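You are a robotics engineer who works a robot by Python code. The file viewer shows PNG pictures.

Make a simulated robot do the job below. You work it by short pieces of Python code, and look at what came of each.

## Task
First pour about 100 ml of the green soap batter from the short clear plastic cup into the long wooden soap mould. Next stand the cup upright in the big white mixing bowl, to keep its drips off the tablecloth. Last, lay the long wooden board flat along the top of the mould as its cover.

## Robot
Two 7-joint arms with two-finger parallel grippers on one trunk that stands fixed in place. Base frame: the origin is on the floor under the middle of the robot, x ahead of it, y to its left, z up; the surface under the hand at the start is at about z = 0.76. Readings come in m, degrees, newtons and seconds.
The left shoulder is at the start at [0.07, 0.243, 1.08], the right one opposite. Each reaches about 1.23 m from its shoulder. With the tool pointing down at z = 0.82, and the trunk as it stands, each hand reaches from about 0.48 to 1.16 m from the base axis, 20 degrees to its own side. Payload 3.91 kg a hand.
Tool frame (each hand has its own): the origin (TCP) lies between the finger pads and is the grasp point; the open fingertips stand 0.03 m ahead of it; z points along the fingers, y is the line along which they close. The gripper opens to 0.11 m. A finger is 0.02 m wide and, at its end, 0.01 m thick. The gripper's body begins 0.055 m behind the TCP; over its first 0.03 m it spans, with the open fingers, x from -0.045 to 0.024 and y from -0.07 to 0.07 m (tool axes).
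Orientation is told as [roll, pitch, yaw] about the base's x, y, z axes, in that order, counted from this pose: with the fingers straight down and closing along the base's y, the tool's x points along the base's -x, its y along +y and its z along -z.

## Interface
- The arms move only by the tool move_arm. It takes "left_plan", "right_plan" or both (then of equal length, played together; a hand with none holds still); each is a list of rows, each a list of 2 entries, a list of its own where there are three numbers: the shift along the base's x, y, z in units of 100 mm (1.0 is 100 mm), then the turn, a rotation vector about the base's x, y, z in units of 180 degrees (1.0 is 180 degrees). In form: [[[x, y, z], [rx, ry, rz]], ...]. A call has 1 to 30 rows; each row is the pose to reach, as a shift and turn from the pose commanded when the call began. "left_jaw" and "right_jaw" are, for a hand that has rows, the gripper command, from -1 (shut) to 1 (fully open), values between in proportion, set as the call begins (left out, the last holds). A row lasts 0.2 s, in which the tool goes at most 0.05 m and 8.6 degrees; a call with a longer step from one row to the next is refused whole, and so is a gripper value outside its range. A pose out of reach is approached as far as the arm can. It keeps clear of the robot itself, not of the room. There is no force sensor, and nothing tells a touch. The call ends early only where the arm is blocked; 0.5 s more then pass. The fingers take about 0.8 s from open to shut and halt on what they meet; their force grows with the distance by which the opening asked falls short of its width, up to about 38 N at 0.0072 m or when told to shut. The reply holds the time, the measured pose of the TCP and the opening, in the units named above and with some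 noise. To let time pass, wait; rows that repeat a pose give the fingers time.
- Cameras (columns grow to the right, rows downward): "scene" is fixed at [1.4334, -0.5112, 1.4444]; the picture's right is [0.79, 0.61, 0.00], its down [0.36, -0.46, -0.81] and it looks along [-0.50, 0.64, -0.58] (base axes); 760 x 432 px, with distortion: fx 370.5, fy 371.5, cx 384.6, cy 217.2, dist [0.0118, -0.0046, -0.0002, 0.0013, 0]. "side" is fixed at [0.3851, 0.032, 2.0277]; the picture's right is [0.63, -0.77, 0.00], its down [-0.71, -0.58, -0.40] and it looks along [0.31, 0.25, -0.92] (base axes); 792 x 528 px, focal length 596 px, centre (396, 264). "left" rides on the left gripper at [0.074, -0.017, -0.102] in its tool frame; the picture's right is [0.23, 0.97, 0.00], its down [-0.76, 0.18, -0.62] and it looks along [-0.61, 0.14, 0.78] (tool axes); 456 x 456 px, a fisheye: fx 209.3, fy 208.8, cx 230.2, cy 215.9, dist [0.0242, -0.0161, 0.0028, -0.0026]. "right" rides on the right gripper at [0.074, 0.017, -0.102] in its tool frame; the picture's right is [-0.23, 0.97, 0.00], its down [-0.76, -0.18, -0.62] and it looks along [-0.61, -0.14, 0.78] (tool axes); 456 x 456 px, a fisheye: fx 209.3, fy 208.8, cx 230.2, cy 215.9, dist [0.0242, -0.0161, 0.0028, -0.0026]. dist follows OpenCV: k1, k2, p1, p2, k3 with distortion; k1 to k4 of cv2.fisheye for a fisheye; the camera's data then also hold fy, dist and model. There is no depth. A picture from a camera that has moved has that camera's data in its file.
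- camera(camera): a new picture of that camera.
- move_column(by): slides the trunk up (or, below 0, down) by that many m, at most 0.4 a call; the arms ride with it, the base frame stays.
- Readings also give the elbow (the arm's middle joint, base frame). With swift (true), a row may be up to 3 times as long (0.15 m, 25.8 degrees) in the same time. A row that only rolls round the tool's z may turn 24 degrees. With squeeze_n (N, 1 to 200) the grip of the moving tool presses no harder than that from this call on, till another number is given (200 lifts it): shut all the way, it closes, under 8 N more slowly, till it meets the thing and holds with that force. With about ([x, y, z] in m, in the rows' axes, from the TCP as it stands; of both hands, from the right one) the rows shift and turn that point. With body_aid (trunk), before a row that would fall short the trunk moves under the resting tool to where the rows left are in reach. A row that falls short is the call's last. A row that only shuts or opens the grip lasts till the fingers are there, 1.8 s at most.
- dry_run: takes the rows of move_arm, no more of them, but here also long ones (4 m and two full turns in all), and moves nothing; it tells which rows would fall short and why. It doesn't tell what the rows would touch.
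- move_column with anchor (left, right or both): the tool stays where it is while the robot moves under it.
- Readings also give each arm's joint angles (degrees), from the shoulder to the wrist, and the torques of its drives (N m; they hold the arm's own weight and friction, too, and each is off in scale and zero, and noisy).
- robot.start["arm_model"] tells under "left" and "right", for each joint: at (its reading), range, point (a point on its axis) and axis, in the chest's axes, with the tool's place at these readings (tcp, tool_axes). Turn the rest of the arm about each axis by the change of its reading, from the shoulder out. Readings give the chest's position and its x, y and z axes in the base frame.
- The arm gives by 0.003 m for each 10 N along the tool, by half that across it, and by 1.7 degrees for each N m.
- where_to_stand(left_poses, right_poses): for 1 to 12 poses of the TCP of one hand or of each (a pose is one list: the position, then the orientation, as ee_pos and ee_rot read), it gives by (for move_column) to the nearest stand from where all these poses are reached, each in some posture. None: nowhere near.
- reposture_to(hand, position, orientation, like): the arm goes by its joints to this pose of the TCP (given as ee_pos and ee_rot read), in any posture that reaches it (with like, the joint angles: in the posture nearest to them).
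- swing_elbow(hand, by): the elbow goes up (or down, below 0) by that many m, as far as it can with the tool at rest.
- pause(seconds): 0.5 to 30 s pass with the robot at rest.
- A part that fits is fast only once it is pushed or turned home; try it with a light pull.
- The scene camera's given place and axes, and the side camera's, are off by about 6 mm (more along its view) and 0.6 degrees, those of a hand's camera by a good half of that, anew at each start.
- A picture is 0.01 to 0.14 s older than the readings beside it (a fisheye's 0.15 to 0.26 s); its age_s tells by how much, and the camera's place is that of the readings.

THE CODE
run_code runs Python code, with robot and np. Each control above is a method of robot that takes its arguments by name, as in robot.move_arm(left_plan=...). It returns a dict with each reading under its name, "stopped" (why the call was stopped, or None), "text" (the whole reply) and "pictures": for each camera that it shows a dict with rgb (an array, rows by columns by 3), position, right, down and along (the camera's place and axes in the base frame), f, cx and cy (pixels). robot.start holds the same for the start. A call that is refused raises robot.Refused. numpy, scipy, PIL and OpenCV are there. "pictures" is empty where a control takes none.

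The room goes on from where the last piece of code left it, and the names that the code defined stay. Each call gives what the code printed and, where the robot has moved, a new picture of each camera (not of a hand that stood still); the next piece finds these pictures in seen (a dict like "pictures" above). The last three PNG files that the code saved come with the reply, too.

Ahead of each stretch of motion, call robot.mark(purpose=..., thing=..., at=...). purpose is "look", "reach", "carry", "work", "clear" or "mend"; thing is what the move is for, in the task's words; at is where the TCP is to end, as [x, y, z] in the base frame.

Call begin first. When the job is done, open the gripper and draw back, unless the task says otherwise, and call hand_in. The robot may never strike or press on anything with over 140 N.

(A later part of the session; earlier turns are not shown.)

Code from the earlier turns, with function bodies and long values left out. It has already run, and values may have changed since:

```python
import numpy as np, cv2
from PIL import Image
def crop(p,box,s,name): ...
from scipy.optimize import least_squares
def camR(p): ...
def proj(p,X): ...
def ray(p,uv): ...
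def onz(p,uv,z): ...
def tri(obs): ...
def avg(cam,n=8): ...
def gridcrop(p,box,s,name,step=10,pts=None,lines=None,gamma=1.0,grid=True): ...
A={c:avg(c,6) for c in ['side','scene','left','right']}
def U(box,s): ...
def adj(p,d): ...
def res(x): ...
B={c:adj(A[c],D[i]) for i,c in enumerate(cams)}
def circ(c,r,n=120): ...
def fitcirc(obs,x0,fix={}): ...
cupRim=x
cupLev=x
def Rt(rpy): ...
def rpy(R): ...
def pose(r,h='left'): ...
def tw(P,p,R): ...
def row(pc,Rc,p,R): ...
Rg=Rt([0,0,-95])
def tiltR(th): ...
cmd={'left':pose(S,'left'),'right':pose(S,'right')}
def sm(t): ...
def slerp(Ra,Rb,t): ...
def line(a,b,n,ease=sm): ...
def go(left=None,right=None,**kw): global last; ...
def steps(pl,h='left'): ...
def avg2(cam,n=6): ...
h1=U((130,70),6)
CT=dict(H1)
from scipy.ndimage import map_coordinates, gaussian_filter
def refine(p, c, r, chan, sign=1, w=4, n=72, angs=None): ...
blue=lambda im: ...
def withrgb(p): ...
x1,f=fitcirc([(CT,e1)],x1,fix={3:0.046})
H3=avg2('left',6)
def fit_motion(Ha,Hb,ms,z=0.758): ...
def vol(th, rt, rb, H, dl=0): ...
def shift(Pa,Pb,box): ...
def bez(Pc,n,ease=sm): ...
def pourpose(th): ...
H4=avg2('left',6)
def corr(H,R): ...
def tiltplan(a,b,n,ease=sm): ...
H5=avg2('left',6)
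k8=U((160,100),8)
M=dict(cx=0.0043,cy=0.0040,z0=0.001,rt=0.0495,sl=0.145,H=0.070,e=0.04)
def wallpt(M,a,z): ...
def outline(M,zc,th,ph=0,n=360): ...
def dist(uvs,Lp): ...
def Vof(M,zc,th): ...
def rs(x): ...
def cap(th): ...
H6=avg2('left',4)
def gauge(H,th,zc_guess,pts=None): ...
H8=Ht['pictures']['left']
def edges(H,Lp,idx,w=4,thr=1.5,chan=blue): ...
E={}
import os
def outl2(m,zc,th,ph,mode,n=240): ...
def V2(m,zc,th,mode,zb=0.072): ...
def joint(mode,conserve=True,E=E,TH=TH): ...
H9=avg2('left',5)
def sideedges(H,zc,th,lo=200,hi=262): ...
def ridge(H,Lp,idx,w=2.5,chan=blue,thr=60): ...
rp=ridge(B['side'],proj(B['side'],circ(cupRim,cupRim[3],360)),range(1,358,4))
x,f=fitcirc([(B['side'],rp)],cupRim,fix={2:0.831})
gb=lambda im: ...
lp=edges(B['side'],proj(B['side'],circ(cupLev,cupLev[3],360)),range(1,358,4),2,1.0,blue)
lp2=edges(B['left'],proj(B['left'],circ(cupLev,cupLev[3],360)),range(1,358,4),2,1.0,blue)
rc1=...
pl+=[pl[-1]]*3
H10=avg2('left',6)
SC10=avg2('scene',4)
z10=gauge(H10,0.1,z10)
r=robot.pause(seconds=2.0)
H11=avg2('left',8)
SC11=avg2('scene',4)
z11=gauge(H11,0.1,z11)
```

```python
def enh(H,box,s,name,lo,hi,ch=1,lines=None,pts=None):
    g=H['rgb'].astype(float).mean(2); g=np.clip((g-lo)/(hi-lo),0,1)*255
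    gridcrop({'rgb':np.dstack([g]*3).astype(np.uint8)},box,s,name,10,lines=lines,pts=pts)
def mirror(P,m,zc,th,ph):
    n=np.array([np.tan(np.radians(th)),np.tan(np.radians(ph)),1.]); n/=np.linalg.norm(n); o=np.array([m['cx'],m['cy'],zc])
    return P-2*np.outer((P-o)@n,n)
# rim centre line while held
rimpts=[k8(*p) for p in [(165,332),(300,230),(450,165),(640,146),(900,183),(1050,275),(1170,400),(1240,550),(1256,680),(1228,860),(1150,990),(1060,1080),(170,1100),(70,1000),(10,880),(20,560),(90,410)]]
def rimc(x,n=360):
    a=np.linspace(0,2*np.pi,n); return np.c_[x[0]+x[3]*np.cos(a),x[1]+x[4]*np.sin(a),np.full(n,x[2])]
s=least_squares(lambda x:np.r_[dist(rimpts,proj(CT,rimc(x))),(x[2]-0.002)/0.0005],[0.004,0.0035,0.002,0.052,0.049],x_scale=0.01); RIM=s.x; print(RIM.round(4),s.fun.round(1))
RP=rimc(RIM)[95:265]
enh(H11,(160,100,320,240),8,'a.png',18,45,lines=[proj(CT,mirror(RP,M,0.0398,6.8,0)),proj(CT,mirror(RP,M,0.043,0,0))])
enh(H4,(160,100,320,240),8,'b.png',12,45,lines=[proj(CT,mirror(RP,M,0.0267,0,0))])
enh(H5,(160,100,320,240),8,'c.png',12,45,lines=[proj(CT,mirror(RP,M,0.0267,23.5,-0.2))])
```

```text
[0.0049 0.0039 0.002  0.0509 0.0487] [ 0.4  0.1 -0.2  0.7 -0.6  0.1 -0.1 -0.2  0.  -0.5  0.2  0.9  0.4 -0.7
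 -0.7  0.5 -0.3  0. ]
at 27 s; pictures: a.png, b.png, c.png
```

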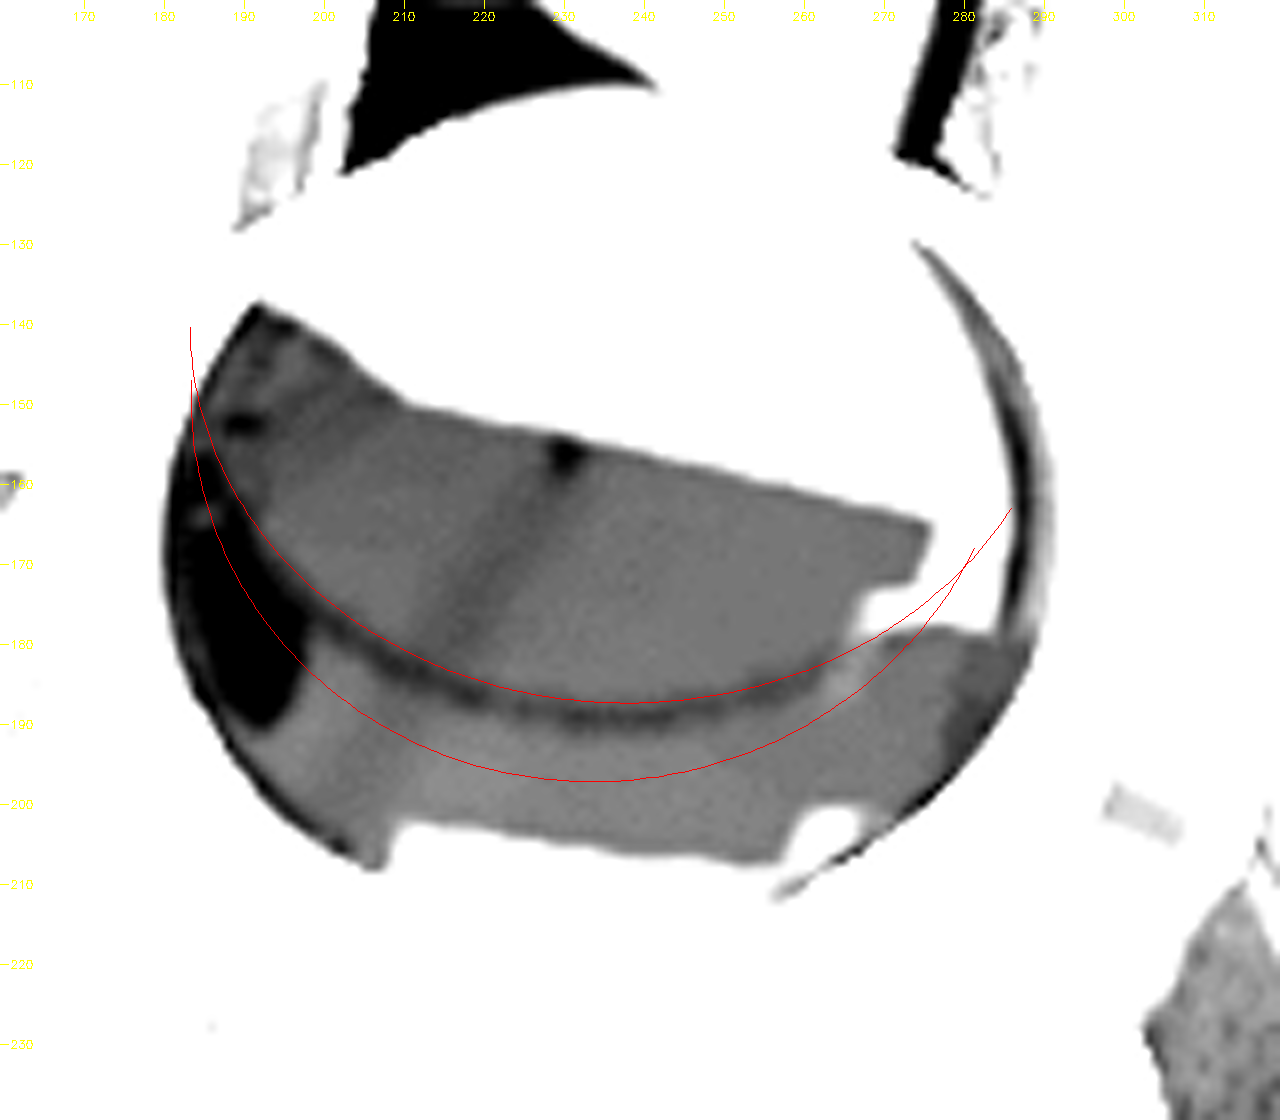

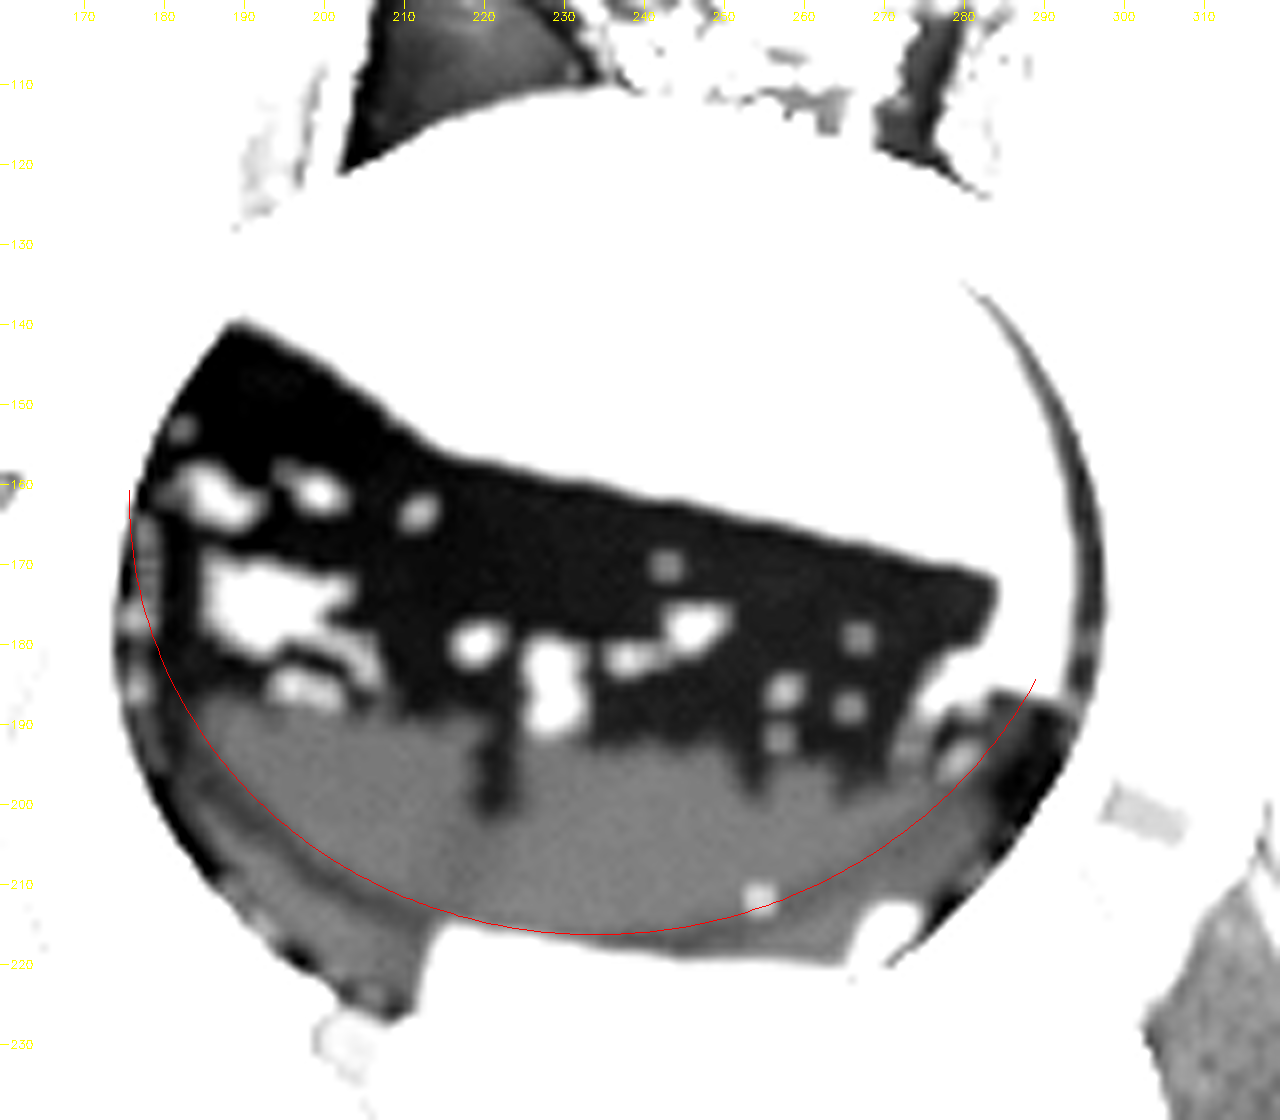

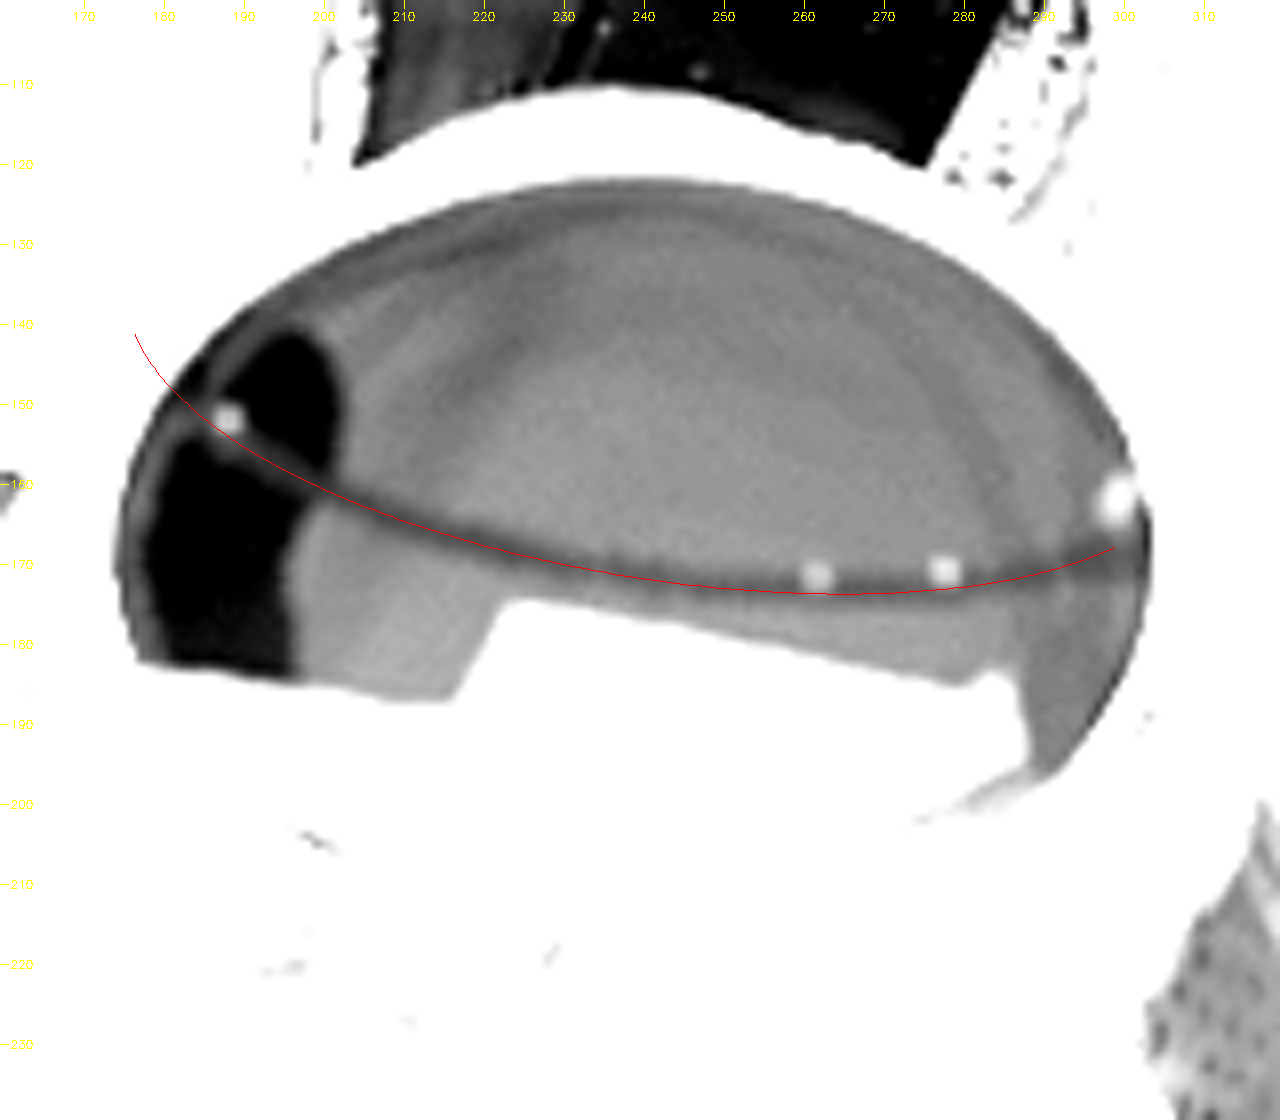

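```python
def valley(H,Lp,idx,w=4,thr=1.0):
    im=gaussian_filter(H['rgb'].astype(float).mean(2),0.8); pts=[]
    for i in idx:
        q=Lp[i]; t=Lp[i+1]-Lp[i-1]; t/=np.linalg.norm(t); nn=np.array([t[1],-t[0]])
        s=np.arange(-w,w+.01,0.1); v=map_coordinates(im,[q[1]+s*nn[1],q[0]+s*nn[0]],order=3); j=v.argmin()
        if 5<j<len(s)-6 and min(v[0],v[-1])-v[j]>thr and v.max()<45 and v.min()>15: pts.append(q+s[j]*nn)
    return np.array(pts)
HH={3:H3,4:H4,5:H5,6:H6,8:H8,9:H9,11:H11}
G={3:(0.0267,0),4:(0.0267,0),5:(0.0267,23.5),6:(0.0316,35.3),8:(0.0377,40.3),9:(0.0413,41.8),11:(0.0398,6.8)}
RF={k:valley(HH[k],proj(CT,mirror(RP,M,G[k][0],G[k][1],0)),range(3,166,3),w=4 if k<6 or k==11 else 6) for k in (4,5,6,11)}
E[11]=edges(H11,proj(CT,outline(M,0.0398,6.8)),range(35,290,3),2.5,1.0)
ims=[]
for k in (4,5,6,11):
    gridcrop(HH[k],(160,105,320,240),4,'t.png',20,gamma=0.55,pts=list(E[k])+list(RF[k])); ims.append(np.array(Image.open('t.png')))
Image.fromarray(np.vstack([np.hstack(ims[:2]),np.hstack(ims[2:])])).save('a.png'); os.remove('t.png')
def joint2(mode,ks,useR=True,conserve=True):
    def unpack(x):
        return dict(cx=x[0],cy=x[1],sl=x[2],ex=x[3],ey=x[4],pw=x[5],ax=x[6],ay=x[7],rl=0.046,zl=0.0255),x[8],x[9],dict(zip(ks,x[10:10+len(ks)])),dict(zip(ks,x[10+len(ks):]))
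    def rs(x):
        m,dz,ph,z,th=unpack(x); r=[]
        for k in ks:
            r+=list(dist(E[k],proj(CT,outl2(m,z[k],th[k],ph,mode)))/0.3)
            if useR and k in RF and k!=6 and len(RF[k]):
                rp=RP+(RP-CT['position'])*dz/0.104
                r+=list(dist(RF[k],proj(CT,mirror(rp,m,z[k],th[k],ph)))/1.0)
        r+=[(m['sl']-0.135)/0.03,(m['pw']-0.5)/0.7,m['ax']/0.01,m['ay']/0.01,dz/0.002,ph/0.4,(z[4]-0.0248)/0.0007,(m['cx']-0.004)/0.002,(z[3]-z[4])/0.0003,th[3]/0.3,(th[4]-th[3])/0.3]
        if conserve: r.append((V2(m,z[4],0,mode)-V2(m,z[5],th[5],mode))/0.3)
        return np.array(r)
    x0=[0.0035,0.0035,0.135,0.03,0.04,0.5,0,0,0,0]+[G[k][0] for k in ks]+[G[k][1] for k in ks]
    s=least_squares(rs,x0,x_scale=[.01,.01,.1,.1,.1,1,.1,.1,.01,5]+[.01]*len(ks)+[10]*len(ks),loss='soft_l1',f_scale=1.0,max_nfev=40)
    m,dz,ph,z,th=unpack(s.x); Vs={k:V2(m,z[k],abs(th[k]),mode) for k in ks}
    print('mode',mode,useR,'cost',round(s.cost,1),{k:round(float(v),4) for k,v in m.items()},round(dz,4),round(ph,2)); print('   V4',round(Vs[4],1),{k:round(float(Vs[4]-Vs[k]),1) for k in ks},{k:round(float(v),1) for k,v in th.items()},{k:round(float(v),4) for k,v in z.items()})
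    return m,dz,ph,z,th,Vs
F2={}
for mode in (0,1):
    for u in (True,False): F2[mode,u]=joint2(mode,[3,4,5,6,8,9,11],u)
```

```text
mode 0 True cost 136.4 {'cx': 0.0032, 'cy': 0.0039, 'sl': 0.1174, 'ex': 0.0345, 'ey': 0.013, 'pw': 0.475, 'ax': -0.0053, 'ay': -0.009, 'rl': 0.046, 'zl': 0.0255} 0.0011 -0.38
   V4 262.7 {3: -2.9, 4: 0.0, 5: -4.2, 6: 21.2, 8: 55.9, 9: 76.0, 11: 87.6} {3: -0.6, 4: -1.0, 5: 23.4, 6: 35.3, 8: 41.2, 9: 42.5, 11: 5.8} {3: 0.0275, 4: 0.0279, 5: 0.0278, 6: 0.0326, 8: 0.0387, 9: 0.0422, 11: 0.0415}
mode 0 False cost 120.3 {'cx': 0.0031, 'cy': 0.0039, 'sl': 0.1316, 'ex': 0.0362, 'ey': 0.014, 'pw': 0.4806, 'ax': 0.001, 'ay': -0.0128, 'rl': 0.046, 'zl': 0.0255} 0.0 -0.4
   V4 260.0 {3: -2.6, 4: 0.0, 5: -3.3, 6: 20.5, 8: 54.0, 9: 73.8, 11: 84.6} {3: -0.2, 4: -0.5, 5: 22.8, 6: 34.9, 8: 40.9, 9: 42.0, 11: 6.3} {3: 0.0273, 4: 0.0277, 5: 0.0278, 6: 0.0324, 8: 0.0384, 9: 0.0418, 11: 0.0408}
mode 1 True cost 132.5 {'cx': 0.0034, 'cy': 0.0038, 'sl': 0.1318, 'ex': 0.0316, 'ey': 0.0176, 'pw': 0.4894, 'ax': 0.0019, 'ay': -0.0117, 'rl': 0.046, 'zl': 0.0255} 0.0009 -0.38
   V4 257.3 {3: -2.7, 4: 0.0, 5: -3.9, 6: 20.1, 8: 53.1, 9: 72.5, 11: 83.2} {3: -0.4, 4: -0.8, 5: 23.6, 6: 35.6, 8: 41.5, 9: 42.7, 11: 6.1} {3: 0.027, 4: 0.0274, 5: 0.0274, 6: 0.032, 8: 0.038, 9: 0.0413, 11: 0.0405}
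mode 1 False cost 119.9 {'cx': 0.0032, 'cy': 0.0039, 'sl': 0.1371, 'ex': 0.0349, 'ey': 0.0149, 'pw': 0.4846, 'ax': 0.0039, 'ay': -0.0143, 'rl': 0.046, 'zl': 0.0255} 0.0 -0.4
   V4 254.5 {3: -2.5, 4: 0.0, 5: -3.2, 6: 20.0, 8: 52.5, 9: 71.7, 11: 81.8} {3: -0.3, 4: -0.6, 5: 23.3, 6: 35.5, 8: 41.4, 9: 42.6, 11: 6.4} {3: 0.0272, 4: 0.0276, 5: 0.0277, 6: 0.0322, 8: 0.0382, 9: 0.0415, 11: 0.0406}
at 27 s; pictures: a.png
```

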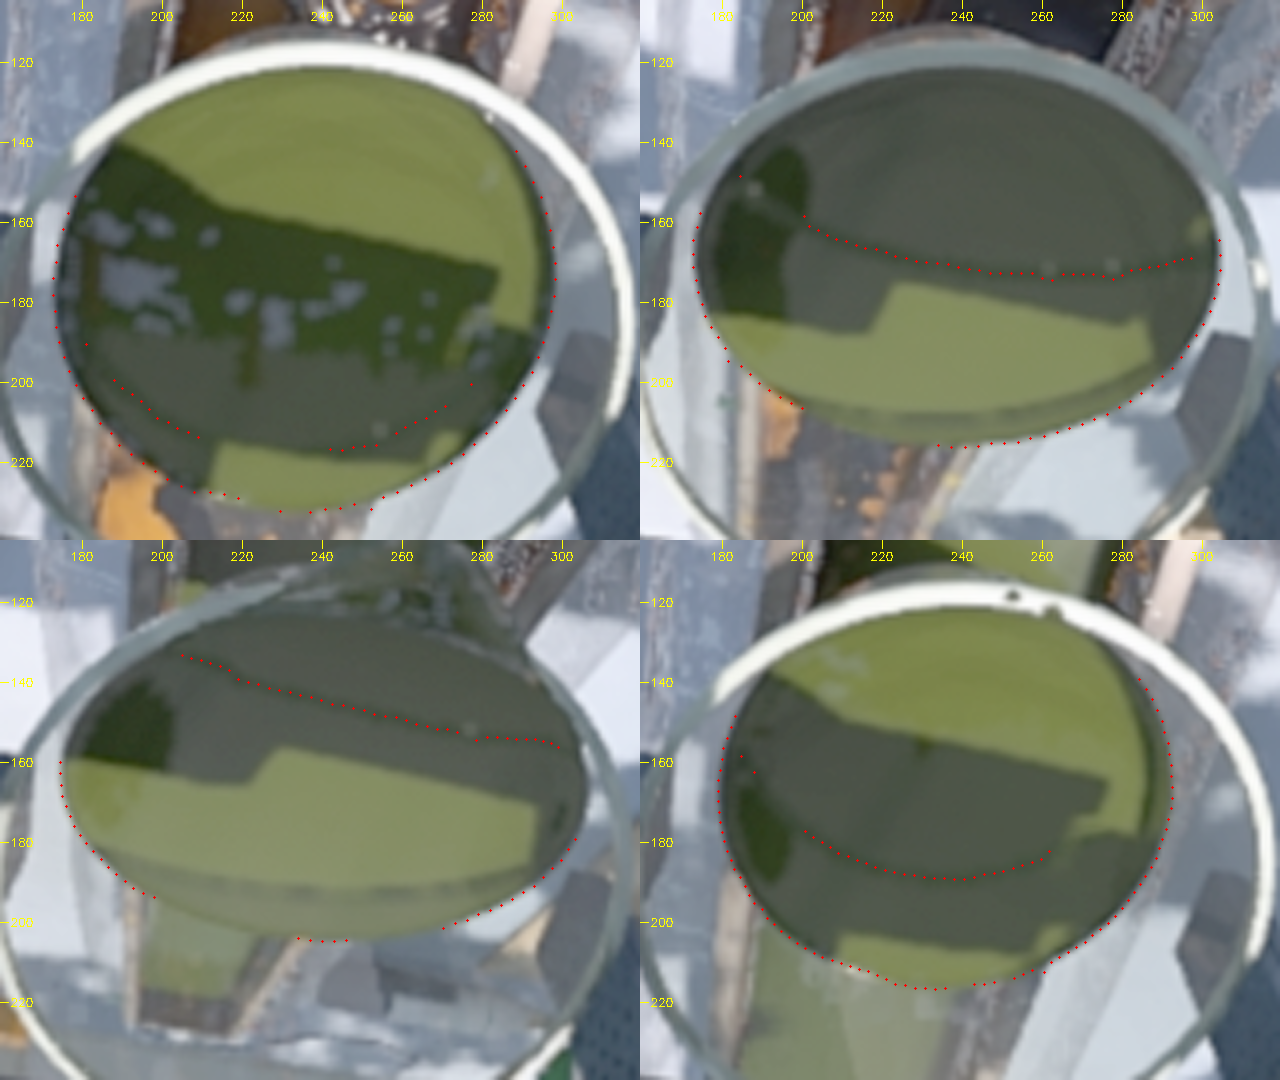

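```python
def joint3(ks,useR=True,z3=0.0243):
    def unpack(x):
        return dict(cx=x[0],cy=x[1],sl=x[2],ex=x[3],ey=x[4],pw=x[5],ax=x[6],ay=x[7],rl=0.046,zl=z3),x[8],x[9],dict(zip(ks,x[10:10+len(ks)])),dict(zip(ks,x[10+len(ks):]))
    def rs(x):
        m,dz,ph,z,th=unpack(x); r=[]
        for k in ks:
            r+=list(dist(E[k],proj(CT,outl2(m,z[k],th[k],ph,1)))/0.3)
            if useR and k in RF and k!=6 and len(RF[k]):
                rp=RP+(RP-CT['position'])*dz/0.104
                r+=list(dist(RF[k],proj(CT,mirror(rp,m,z[k],th[k],ph)))/1.0)
        r+=[(m['sl']-0.135)/0.03,(m['pw']-0.3)/0.7,m['ax']/0.01,m['ay']/0.01,dz/0.002,ph/0.4,(z[3]-z3)/0.00003,(z[3]-z[4])/0.0003,th[3]/0.3,(th[4]-th[3])/0.3]
        return np.array(r)
    x0=[0.0047,0.0035,0.125,0.0,0.044,0.2,0,0,0,0]+[G[k][0]-0.0024 for k in ks]+[G[k][1] for k in ks]
    s=least_squares(rs,x0,x_scale=[.01,.01,.1,.1,.1,1,.1,.1,.01,5]+[.01]*len(ks)+[10]*len(ks),loss='soft_l1',f_scale=1.0,max_nfev=40)
    m,dz,ph,z,th=unpack(s.x); Vs={k:V2(m,z[k],abs(th[k]),1,0.070) for k in ks}
    print(useR,'cost',round(s.cost,1),{k:round(float(v),4) for k,v in m.items()},round(dz,4),round(ph,2)); print('   V3',round(Vs[3],1),{k:round(float(Vs[3]-Vs[k]),1) for k in ks},{k:round(float(v),1) for k,v in th.items()},{k:round(float(v),4) for k,v in z.items()})
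    return m,dz,ph,z,th,Vs
F3=joint3([3,4,5,6,8,9,11]); F3b=joint3([3,4,5,6,8,9,11],False)
```

```text
True cost 116.0 {'cx': 0.0049, 'cy': 0.0034, 'sl': 0.1149, 'ex': 0.0041, 'ey': 0.0419, 'pw': 0.2558, 'ax': -0.0076, 'ay': -0.0059, 'rl': 0.046, 'zl': 0.0243} -0.0012 -0.43
   V3 270.4 {3: 0.0, 4: 2.8, 5: -2.1, 6: 24.3, 8: 58.8, 9: 78.8, 11: 89.6} {3: -0.5, 4: -0.9, 5: 23.8, 6: 35.8, 8: 41.7, 9: 43.0, 11: 5.8} {3: 0.0243, 4: 0.0247, 5: 0.0245, 6: 0.0294, 8: 0.0354, 9: 0.0388, 11: 0.0383}
False cost 104.8 {'cx': 0.005, 'cy': 0.0034, 'sl': 0.1291, 'ex': 0.0011, 'ey': 0.0415, 'pw': 0.2224, 'ax': -0.0004, 'ay': -0.0093, 'rl': 0.046, 'zl': 0.0243} 0.0 -0.58
   V3 266.5 {3: 0.0, 4: 2.7, 5: -2.4, 6: 22.5, 8: 55.6, 9: 75.3, 11: 86.2} {3: -0.8, 4: -1.1, 5: 23.0, 6: 35.1, 8: 41.0, 9: 42.2, 11: 5.7} {3: 0.0243, 4: 0.0247, 5: 0.0245, 6: 0.0292, 8: 0.0351, 9: 0.0384, 11: 0.0378}
at 27 s; pictures: none, as the robot has not moved
```

```python
m3=F3[0]
from scipy.interpolate import RegularGridInterpolator
ths=np.arange(20,50.1,2); zcs=np.arange(0.015,0.056,0.002)
Vt=np.array([[V2(m3,z,t,1,0.070) for z in zcs] for t in ths]); Vi=F3[5][3]
def head(V,th,zl):
    if th<20: return -1
    j=min(int((th-20)//2),len(ths)-2); f=(th-ths[j])/2; vv=Vt[j]*(1-f)+Vt[j+1]*f
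    zc=np.interp(-V,-vv,zcs); return (zl-(zc-0.0487*np.tan(np.radians(th))))*np.cos(np.radians(th))
def tl(t0,a0,angs): return [(t0,a0)]+[(t0+0.2*(i+1),a) for i,a in enumerate(angs)]
ang=lambda pl:[-rpy(R)[1] for p,R in pl]
back=ang(tiltplan(43,0,13,ease=lambda t:0.5*sm(t)+0.5*(1-(1-t)**2)))
T=tl(14.25,24,ang(tiltplan(24,37,14)))+tl(17.75,37,ang(tiltplan(37,42,6)))+tl(19.47,42,ang(tiltplan(42,43,4)))+tl(20.85,43,[43]*4+back)
def simul(T,x,V,t0,t1):
    T=np.array(T); ts=np.arange(t0,t1,0.02); out=[]
    for t in ts:
        h=head(V,np.interp(t-0.22,T[:,0],T[:,1]),x[2])
        if h>0: V-=0.02*np.exp(x[0])*(h/0.008)**x[1]
        out.append(V)
    return ts,np.array(out)
obs=[(17.45,23.4),(19.15,57.2),(20.55,77.0),(23,88.0)]
def rs(x):
    ts,V=simul(T,x,Vi,14,23.1); return np.r_[[Vi-np.interp(t,ts,V)-o for t,o in obs],(x[1]-3)/1.0,(x[2]-0.0005)/0.001]
s=least_squares(rs,[2.5,3,0.0005],x_scale=[1,1,0.001]); print(s.x,s.fun.round(1)); FX=s.x
for top,hold in [(43,2),(43,4),(43,6),(44,1),(44,2),(44,3),(44,4)]:
    up=ang(tiltplan(0,top,12)); bk=ang(tiltplan(top,0,12))
    ts,V=simul(tl(0,0,up+[top]*hold+bk),FX,Vi-88,0,7); print(top,hold,round(Vi-88-V[-1],1))
```

```text
[ 3.80305247e+00  2.82378773e+00 -9.80283217e-05] [ 2.5 -1.6  0.1 -0.6 -0.2 -0.6]
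43 2 3.0
43 4 4.3
43 6 5.4
44 1 4.5
44 2 5.7
44 3 6.7
44 4 7.7
at 27 s; pictures: none, as the robot has not moved
```

```python
robot.mark(purpose='work',thing='green soap batter',at=[float(v) for v in pourpose(0)[0]])
pl=tiltplan(0,44,12)+[pourpose(44)]*4+tiltplan(44,0,12); pl+=[pl[-1]]*2
print(len(pl),steps(pl))
r=go(left=pl)
H12=avg2('left',8); SC12=avg2('scene',4)
z12=gauge(H12,6,0.041); z12=gauge(H12,6,z12)
gridcrop(H12,(160,60,320,240),7,'a.png',10,gamma=0.6,lines=[proj(CT,outline(M,z12,6))])
enh(H12,(160,100,320,240),8,'b.png',18,45,lines=[proj(CT,mirror(RP,M,z12,6,0))])
gridcrop(SC12,(390,140,470,215),12,'c.png',10,gamma=0.75)
```

```text
30 (np.float64(0.002682565681976313), np.float64(5.449074074074079))
t 33.0 stopped None
left [0.8982, 0.3316, 0.9472] [0.0, -0.2, -94.9] 0.0968 cmd [0.9    0.3334 0.946 ] [  0.   0. -95.] q [89.0, 46.1, -83.7, 84.2, 88.4, -95.0, -56.9] elbow [0.4718, 0.6062, 1.105]
n 34 zc [0.0411 0.3955] rms 0.87 V 163.7 out 91.2 lip z 0.0363 | free [0.0403 7.8278 0.1126] 86.2
n 33 zc [0.0411 0.3782] rms 0.57 V 163.5 out 91.3 lip z 0.0364 | free [0.0403 7.9649 0.0614] 86.0
at 33 s; pictures: scene, side, a.png, b.png, c.png
```

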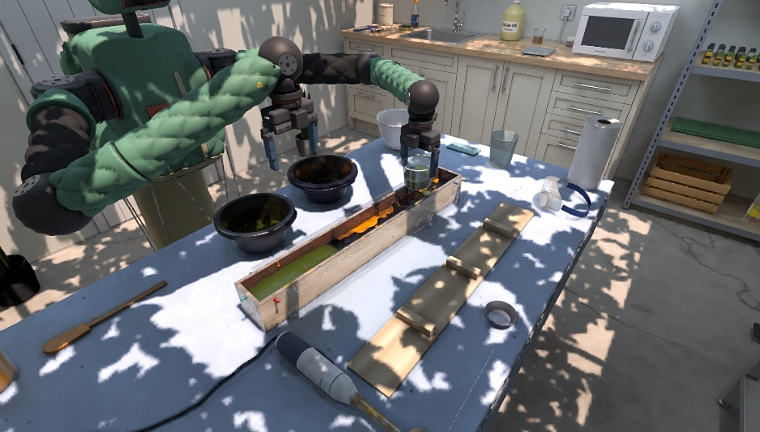

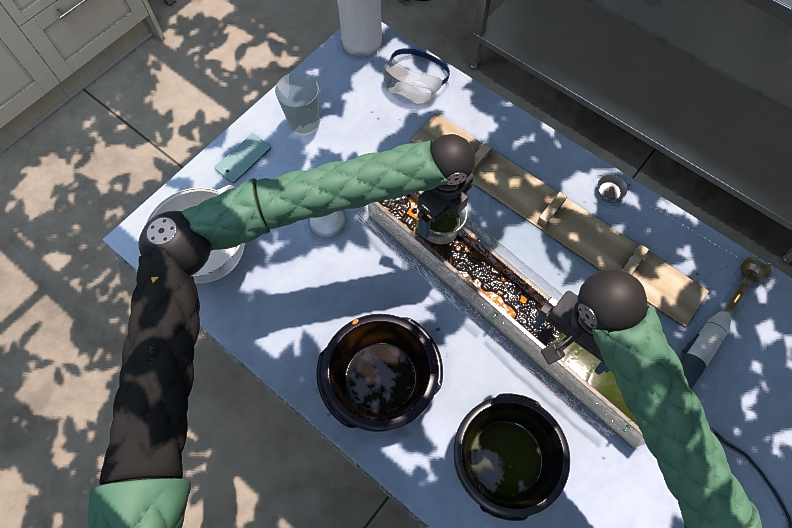

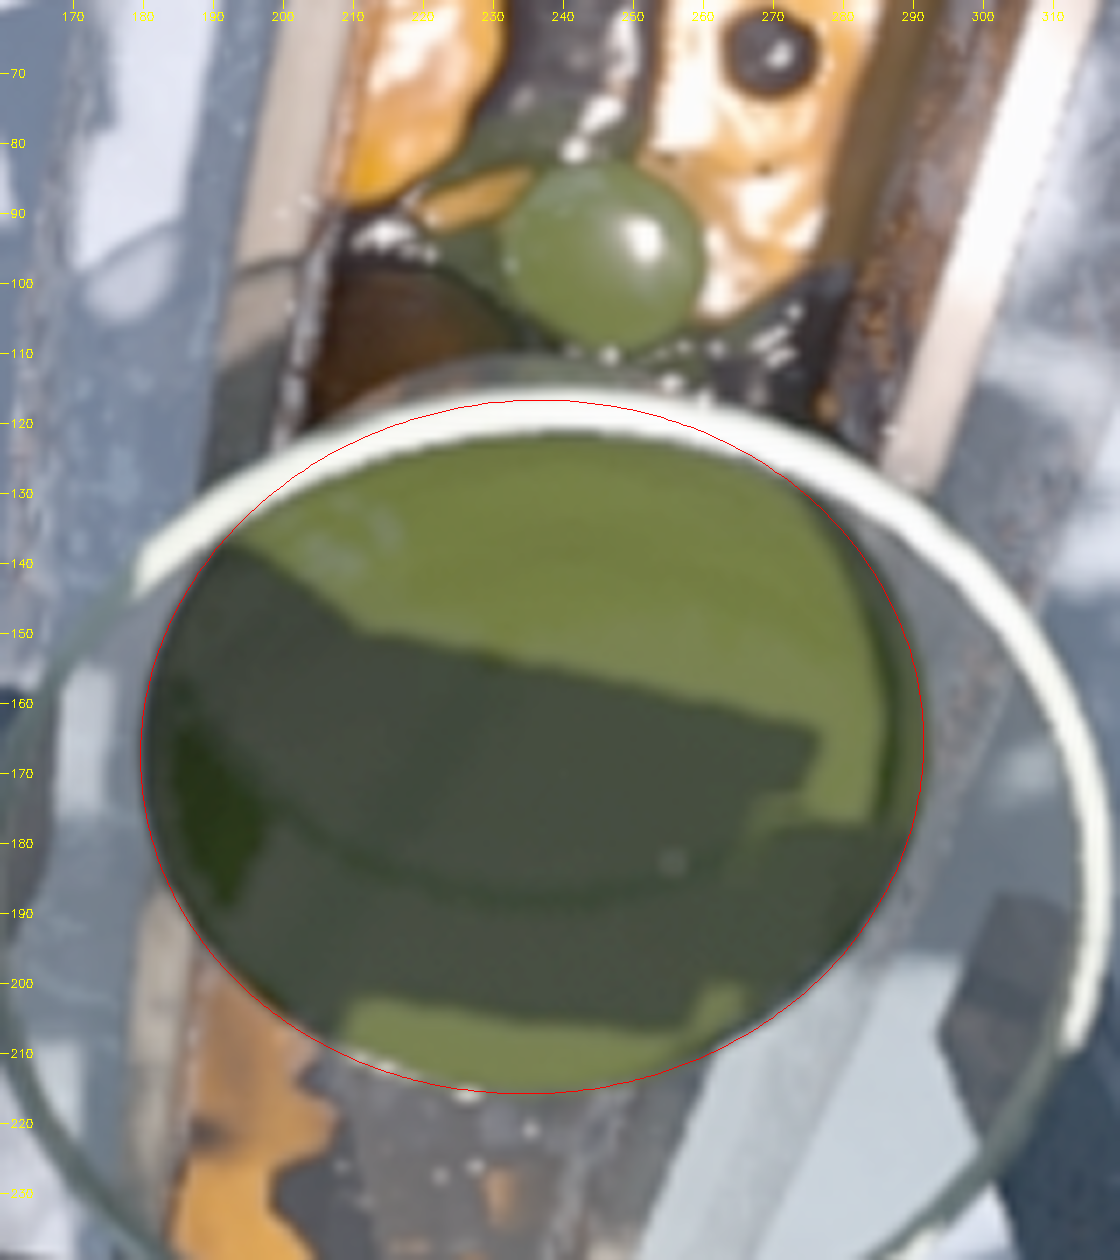

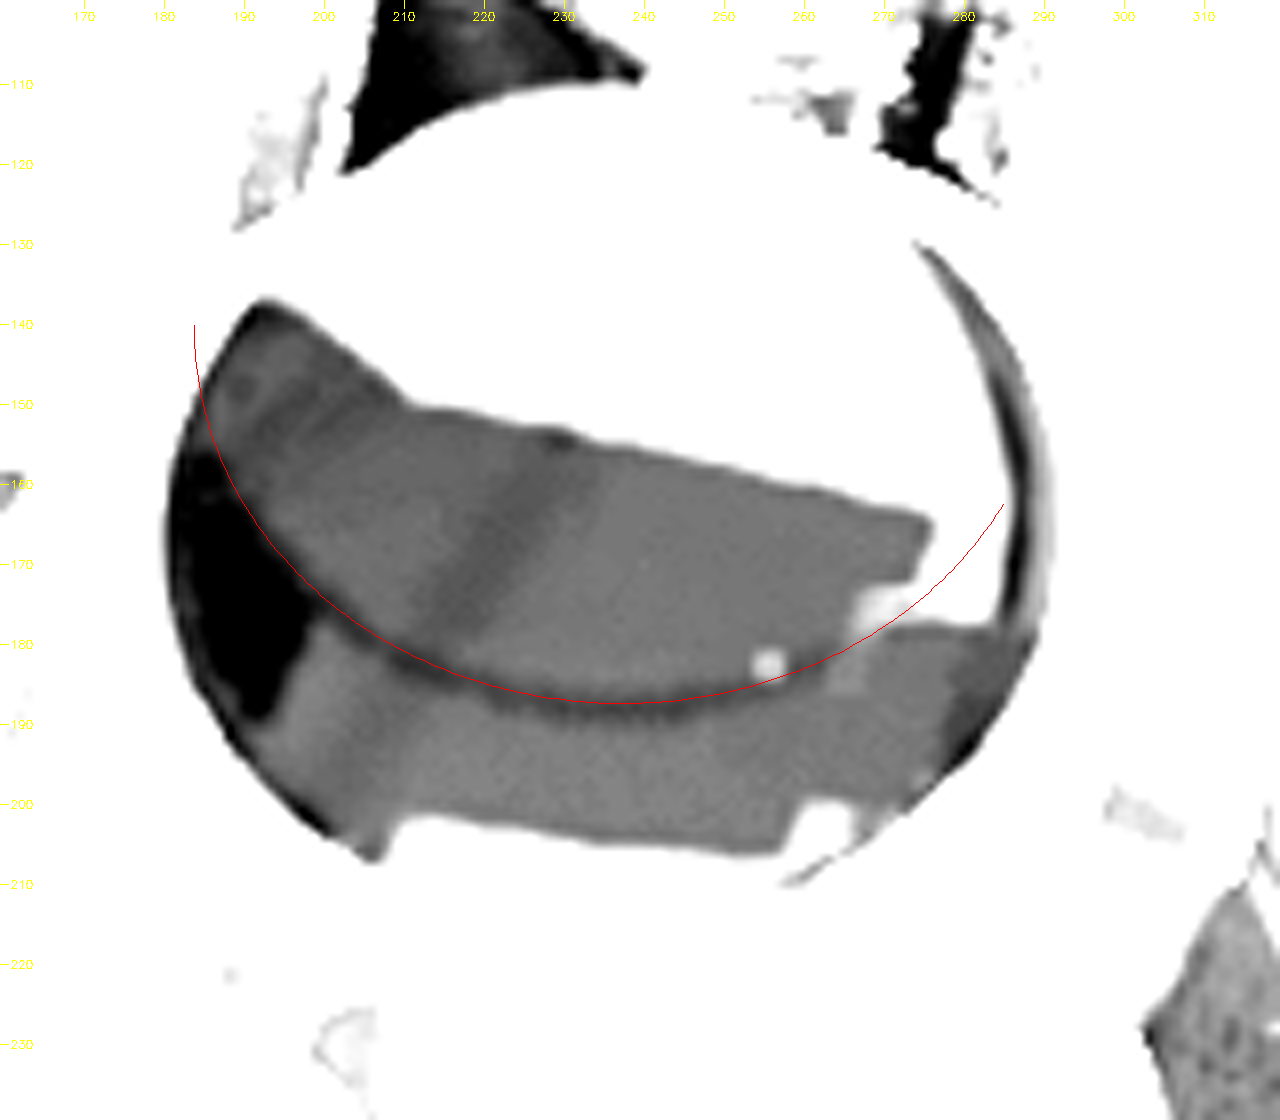

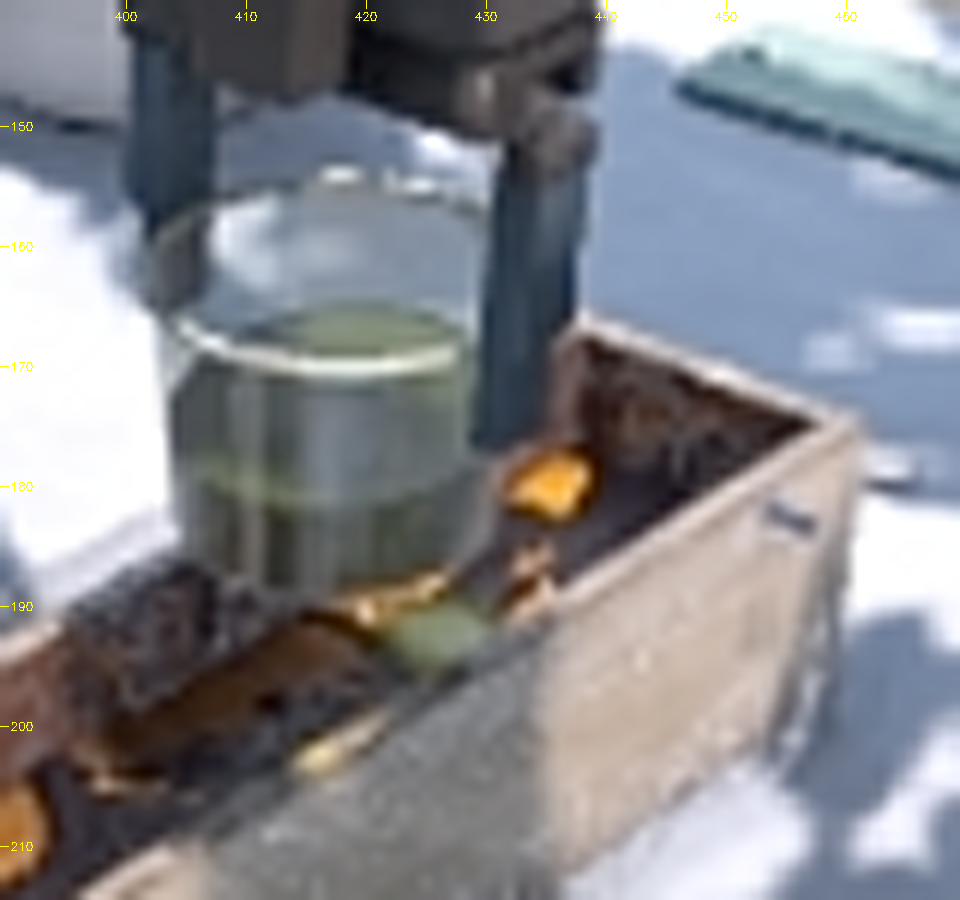

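```python
RT12=avg2('right',5); SD12=avg2('side',4)
gridcrop(SC12,(220,150,480,345),5,'a.png',20,gamma=0.8)
gridcrop(RT12,(100,100,456,230),4,'b.png',20,gamma=0.8)
print('mould shift',shift(A['scene'],SC12,(232,290,275,335)),shift(A['scene'],SC12,(445,172,464,200)),shift(A['right'],RT12,(112,152,132,200)))
E[12]=edges(H12,proj(CT,outline(M,0.0403,7.8)),range(35,290,3),2.5,1.0); G[12]=(0.0403,7.5)
RF[12]=valley(H12,proj(CT,mirror(RP,M,0.0403,7,0)),range(3,166,3))
F4=joint3([3,4,5,6,8,9,11,12])
gridcrop(H12,(60,0,400,260),3,'c.png',20,gamma=0.8)
```

```text
mould shift (np.float64(0.0), np.float64(0.0), np.float32(0.9518805)) (np.float64(0.0), np.float64(0.0), np.float32(0.99873406)) (np.float64(0.25), np.float64(0.0), np.float32(0.99566585))
True cost 161.0 {'cx': 0.005, 'cy': 0.0034, 'sl': 0.1155, 'ex': 0.0032, 'ey': 0.0419, 'pw': 0.2886, 'ax': -0.0017, 'ay': -0.0035, 'rl': 0.046, 'zl': 0.0243} -0.0012 -0.47
   V3 270.3 {3: 0.0, 4: 2.7, 5: -2.7, 6: 23.8, 8: 58.2, 9: 78.1, 11: 89.5, 12: 93.3} {3: -0.6, 4: -1.0, 5: 23.8, 6: 35.5, 8: 41.4, 9: 42.6, 11: 5.7, 12: 6.1} {3: 0.0243, 4: 0.0247, 5: 0.0244, 6: 0.0293, 8: 0.0353, 9: 0.0387, 11: 0.0383, 12: 0.0389}
at 33 s; pictures: a.png, b.png, c.png
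```

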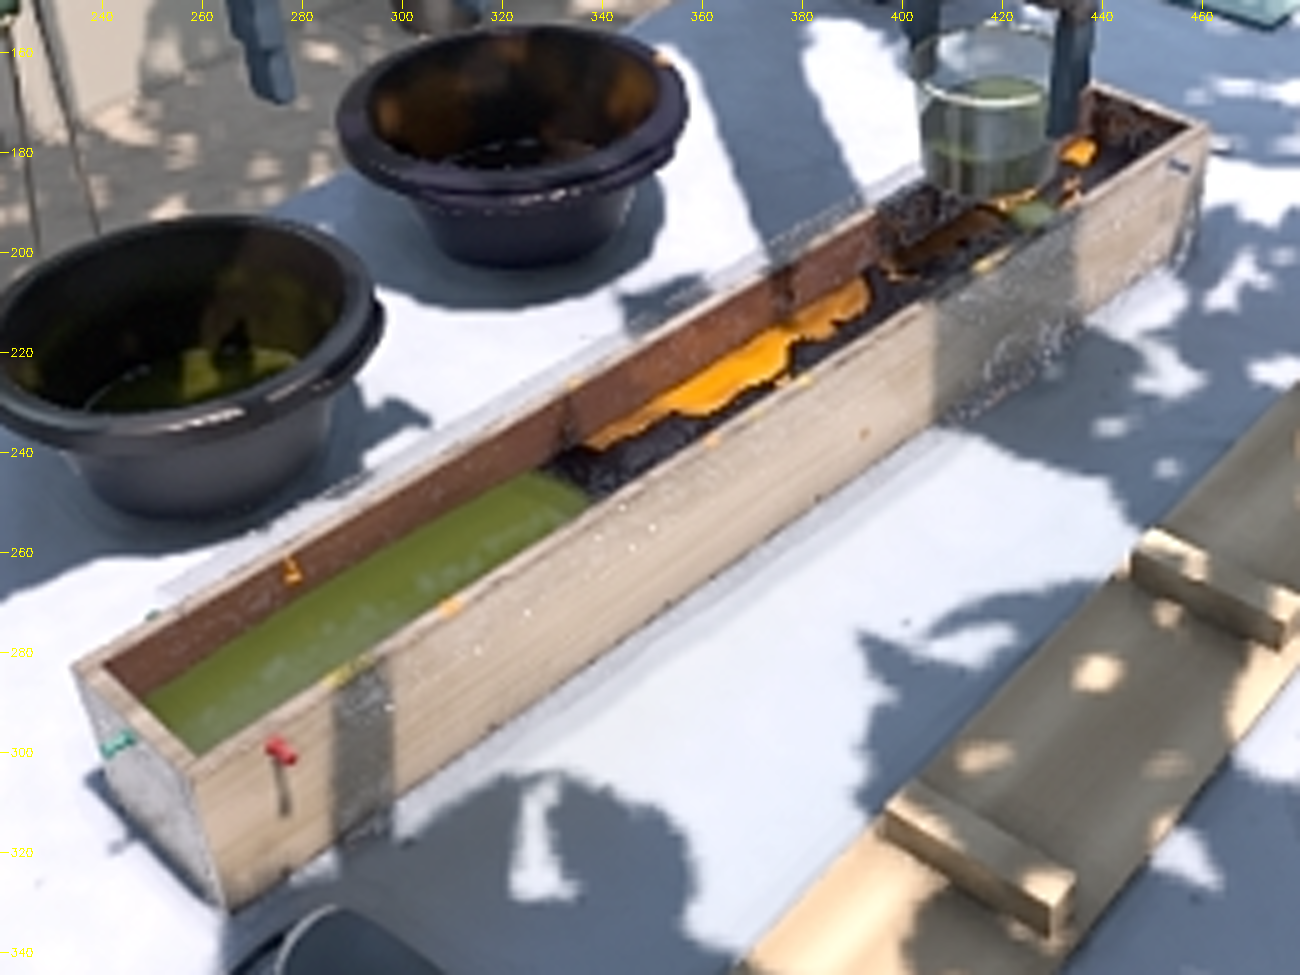

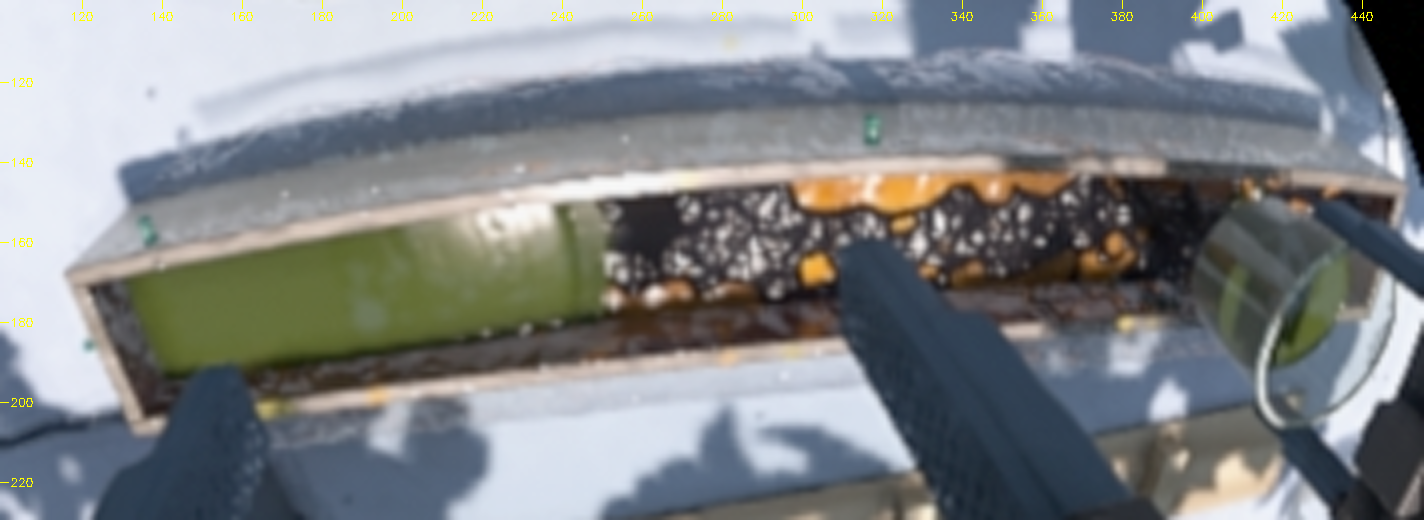

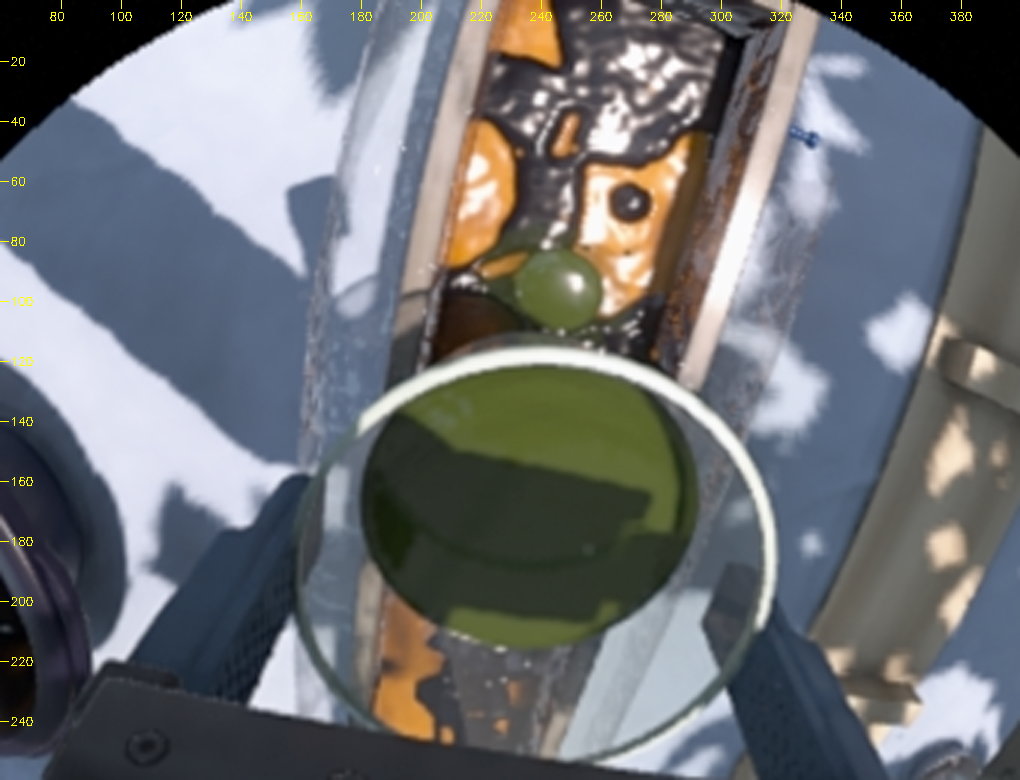

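```python
pa=cmd['left'][0]; bw=np.array([0.554,0.7325,0.905])
path=bez([pa,pa+[-0.06,0.07,0.05],np.r_[bw[:2],1.0]+[0.06,-0.07,0.0],np.r_[bw[:2],1.03],np.r_[bw[:2],1.04],bw],26)
for p in path: print(p.round(3),'off centre',round(np.linalg.norm(p[:2]-bw[:2]),3),'base z',round(p[2]-0.076,3))
pl=[(p,Rg) for p in path]; print(steps(pl))
print(robot.dry_run(left_plan=[row(*cmd['left'],p,R) for p,R in pl])['text'])
```

```text
[0.898 0.335 0.947] off centre 0.526 base z 0.871
[0.894 0.341 0.951] off centre 0.519 base z 0.875
[0.886 0.349 0.955] off centre 0.507 base z 0.879
[0.876 0.361 0.96 ] off centre 0.491 base z 0.884
[0.863 0.376 0.965] off centre 0.471 base z 0.889
[0.848 0.394 0.97 ] off centre 0.448 base z 0.894
[0.83  0.414 0.975] off centre 0.421 base z 0.899
[0.811 0.436 0.979] off centre 0.392 base z 0.903
[0.791 0.46  0.984] off centre 0.361 base z 0.908
[0.769 0.485 0.988] off centre 0.328 base z 0.912
[0.747 0.51  0.992] off centre 0.294 base z 0.916
[0.724 0.537 0.996] off centre 0.259 base z 0.92
[0.7   0.564 1.   ] off centre 0.223 base z 0.924
[0.677 0.591 1.004] off centre 0.188 base z 0.928
[0.654 0.617 1.007] off centre 0.153 base z 0.931
[0.631 0.643 1.01 ] off centre 0.118 base z 0.934
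[0.61  0.668 1.012] off centre 0.085 base z 0.936
[0.589 0.692 1.012] off centre 0.053 base z 0.936
[0.57  0.714 1.007] off centre 0.025 base z 0.931
[0.558 0.728 0.988] off centre 0.006 base z 0.912
[0.555 0.731 0.965] off centre 0.001 base z 0.889
[0.554 0.732 0.945] off centre 0.0 base z 0.869
[0.554 0.732 0.928] off centre 0.0 base z 0.852
[0.554 0.732 0.915] off centre 0.0 base z 0.839
[0.554 0.732 0.908] off centre 0.0 base z 0.832
[0.554 0.732 0.905] off centre 0.0 base z 0.829
(np.float64(0.035779818234756094), np.float64(0.0))
every row is in reach
at 33 s; pictures: scene, side
```

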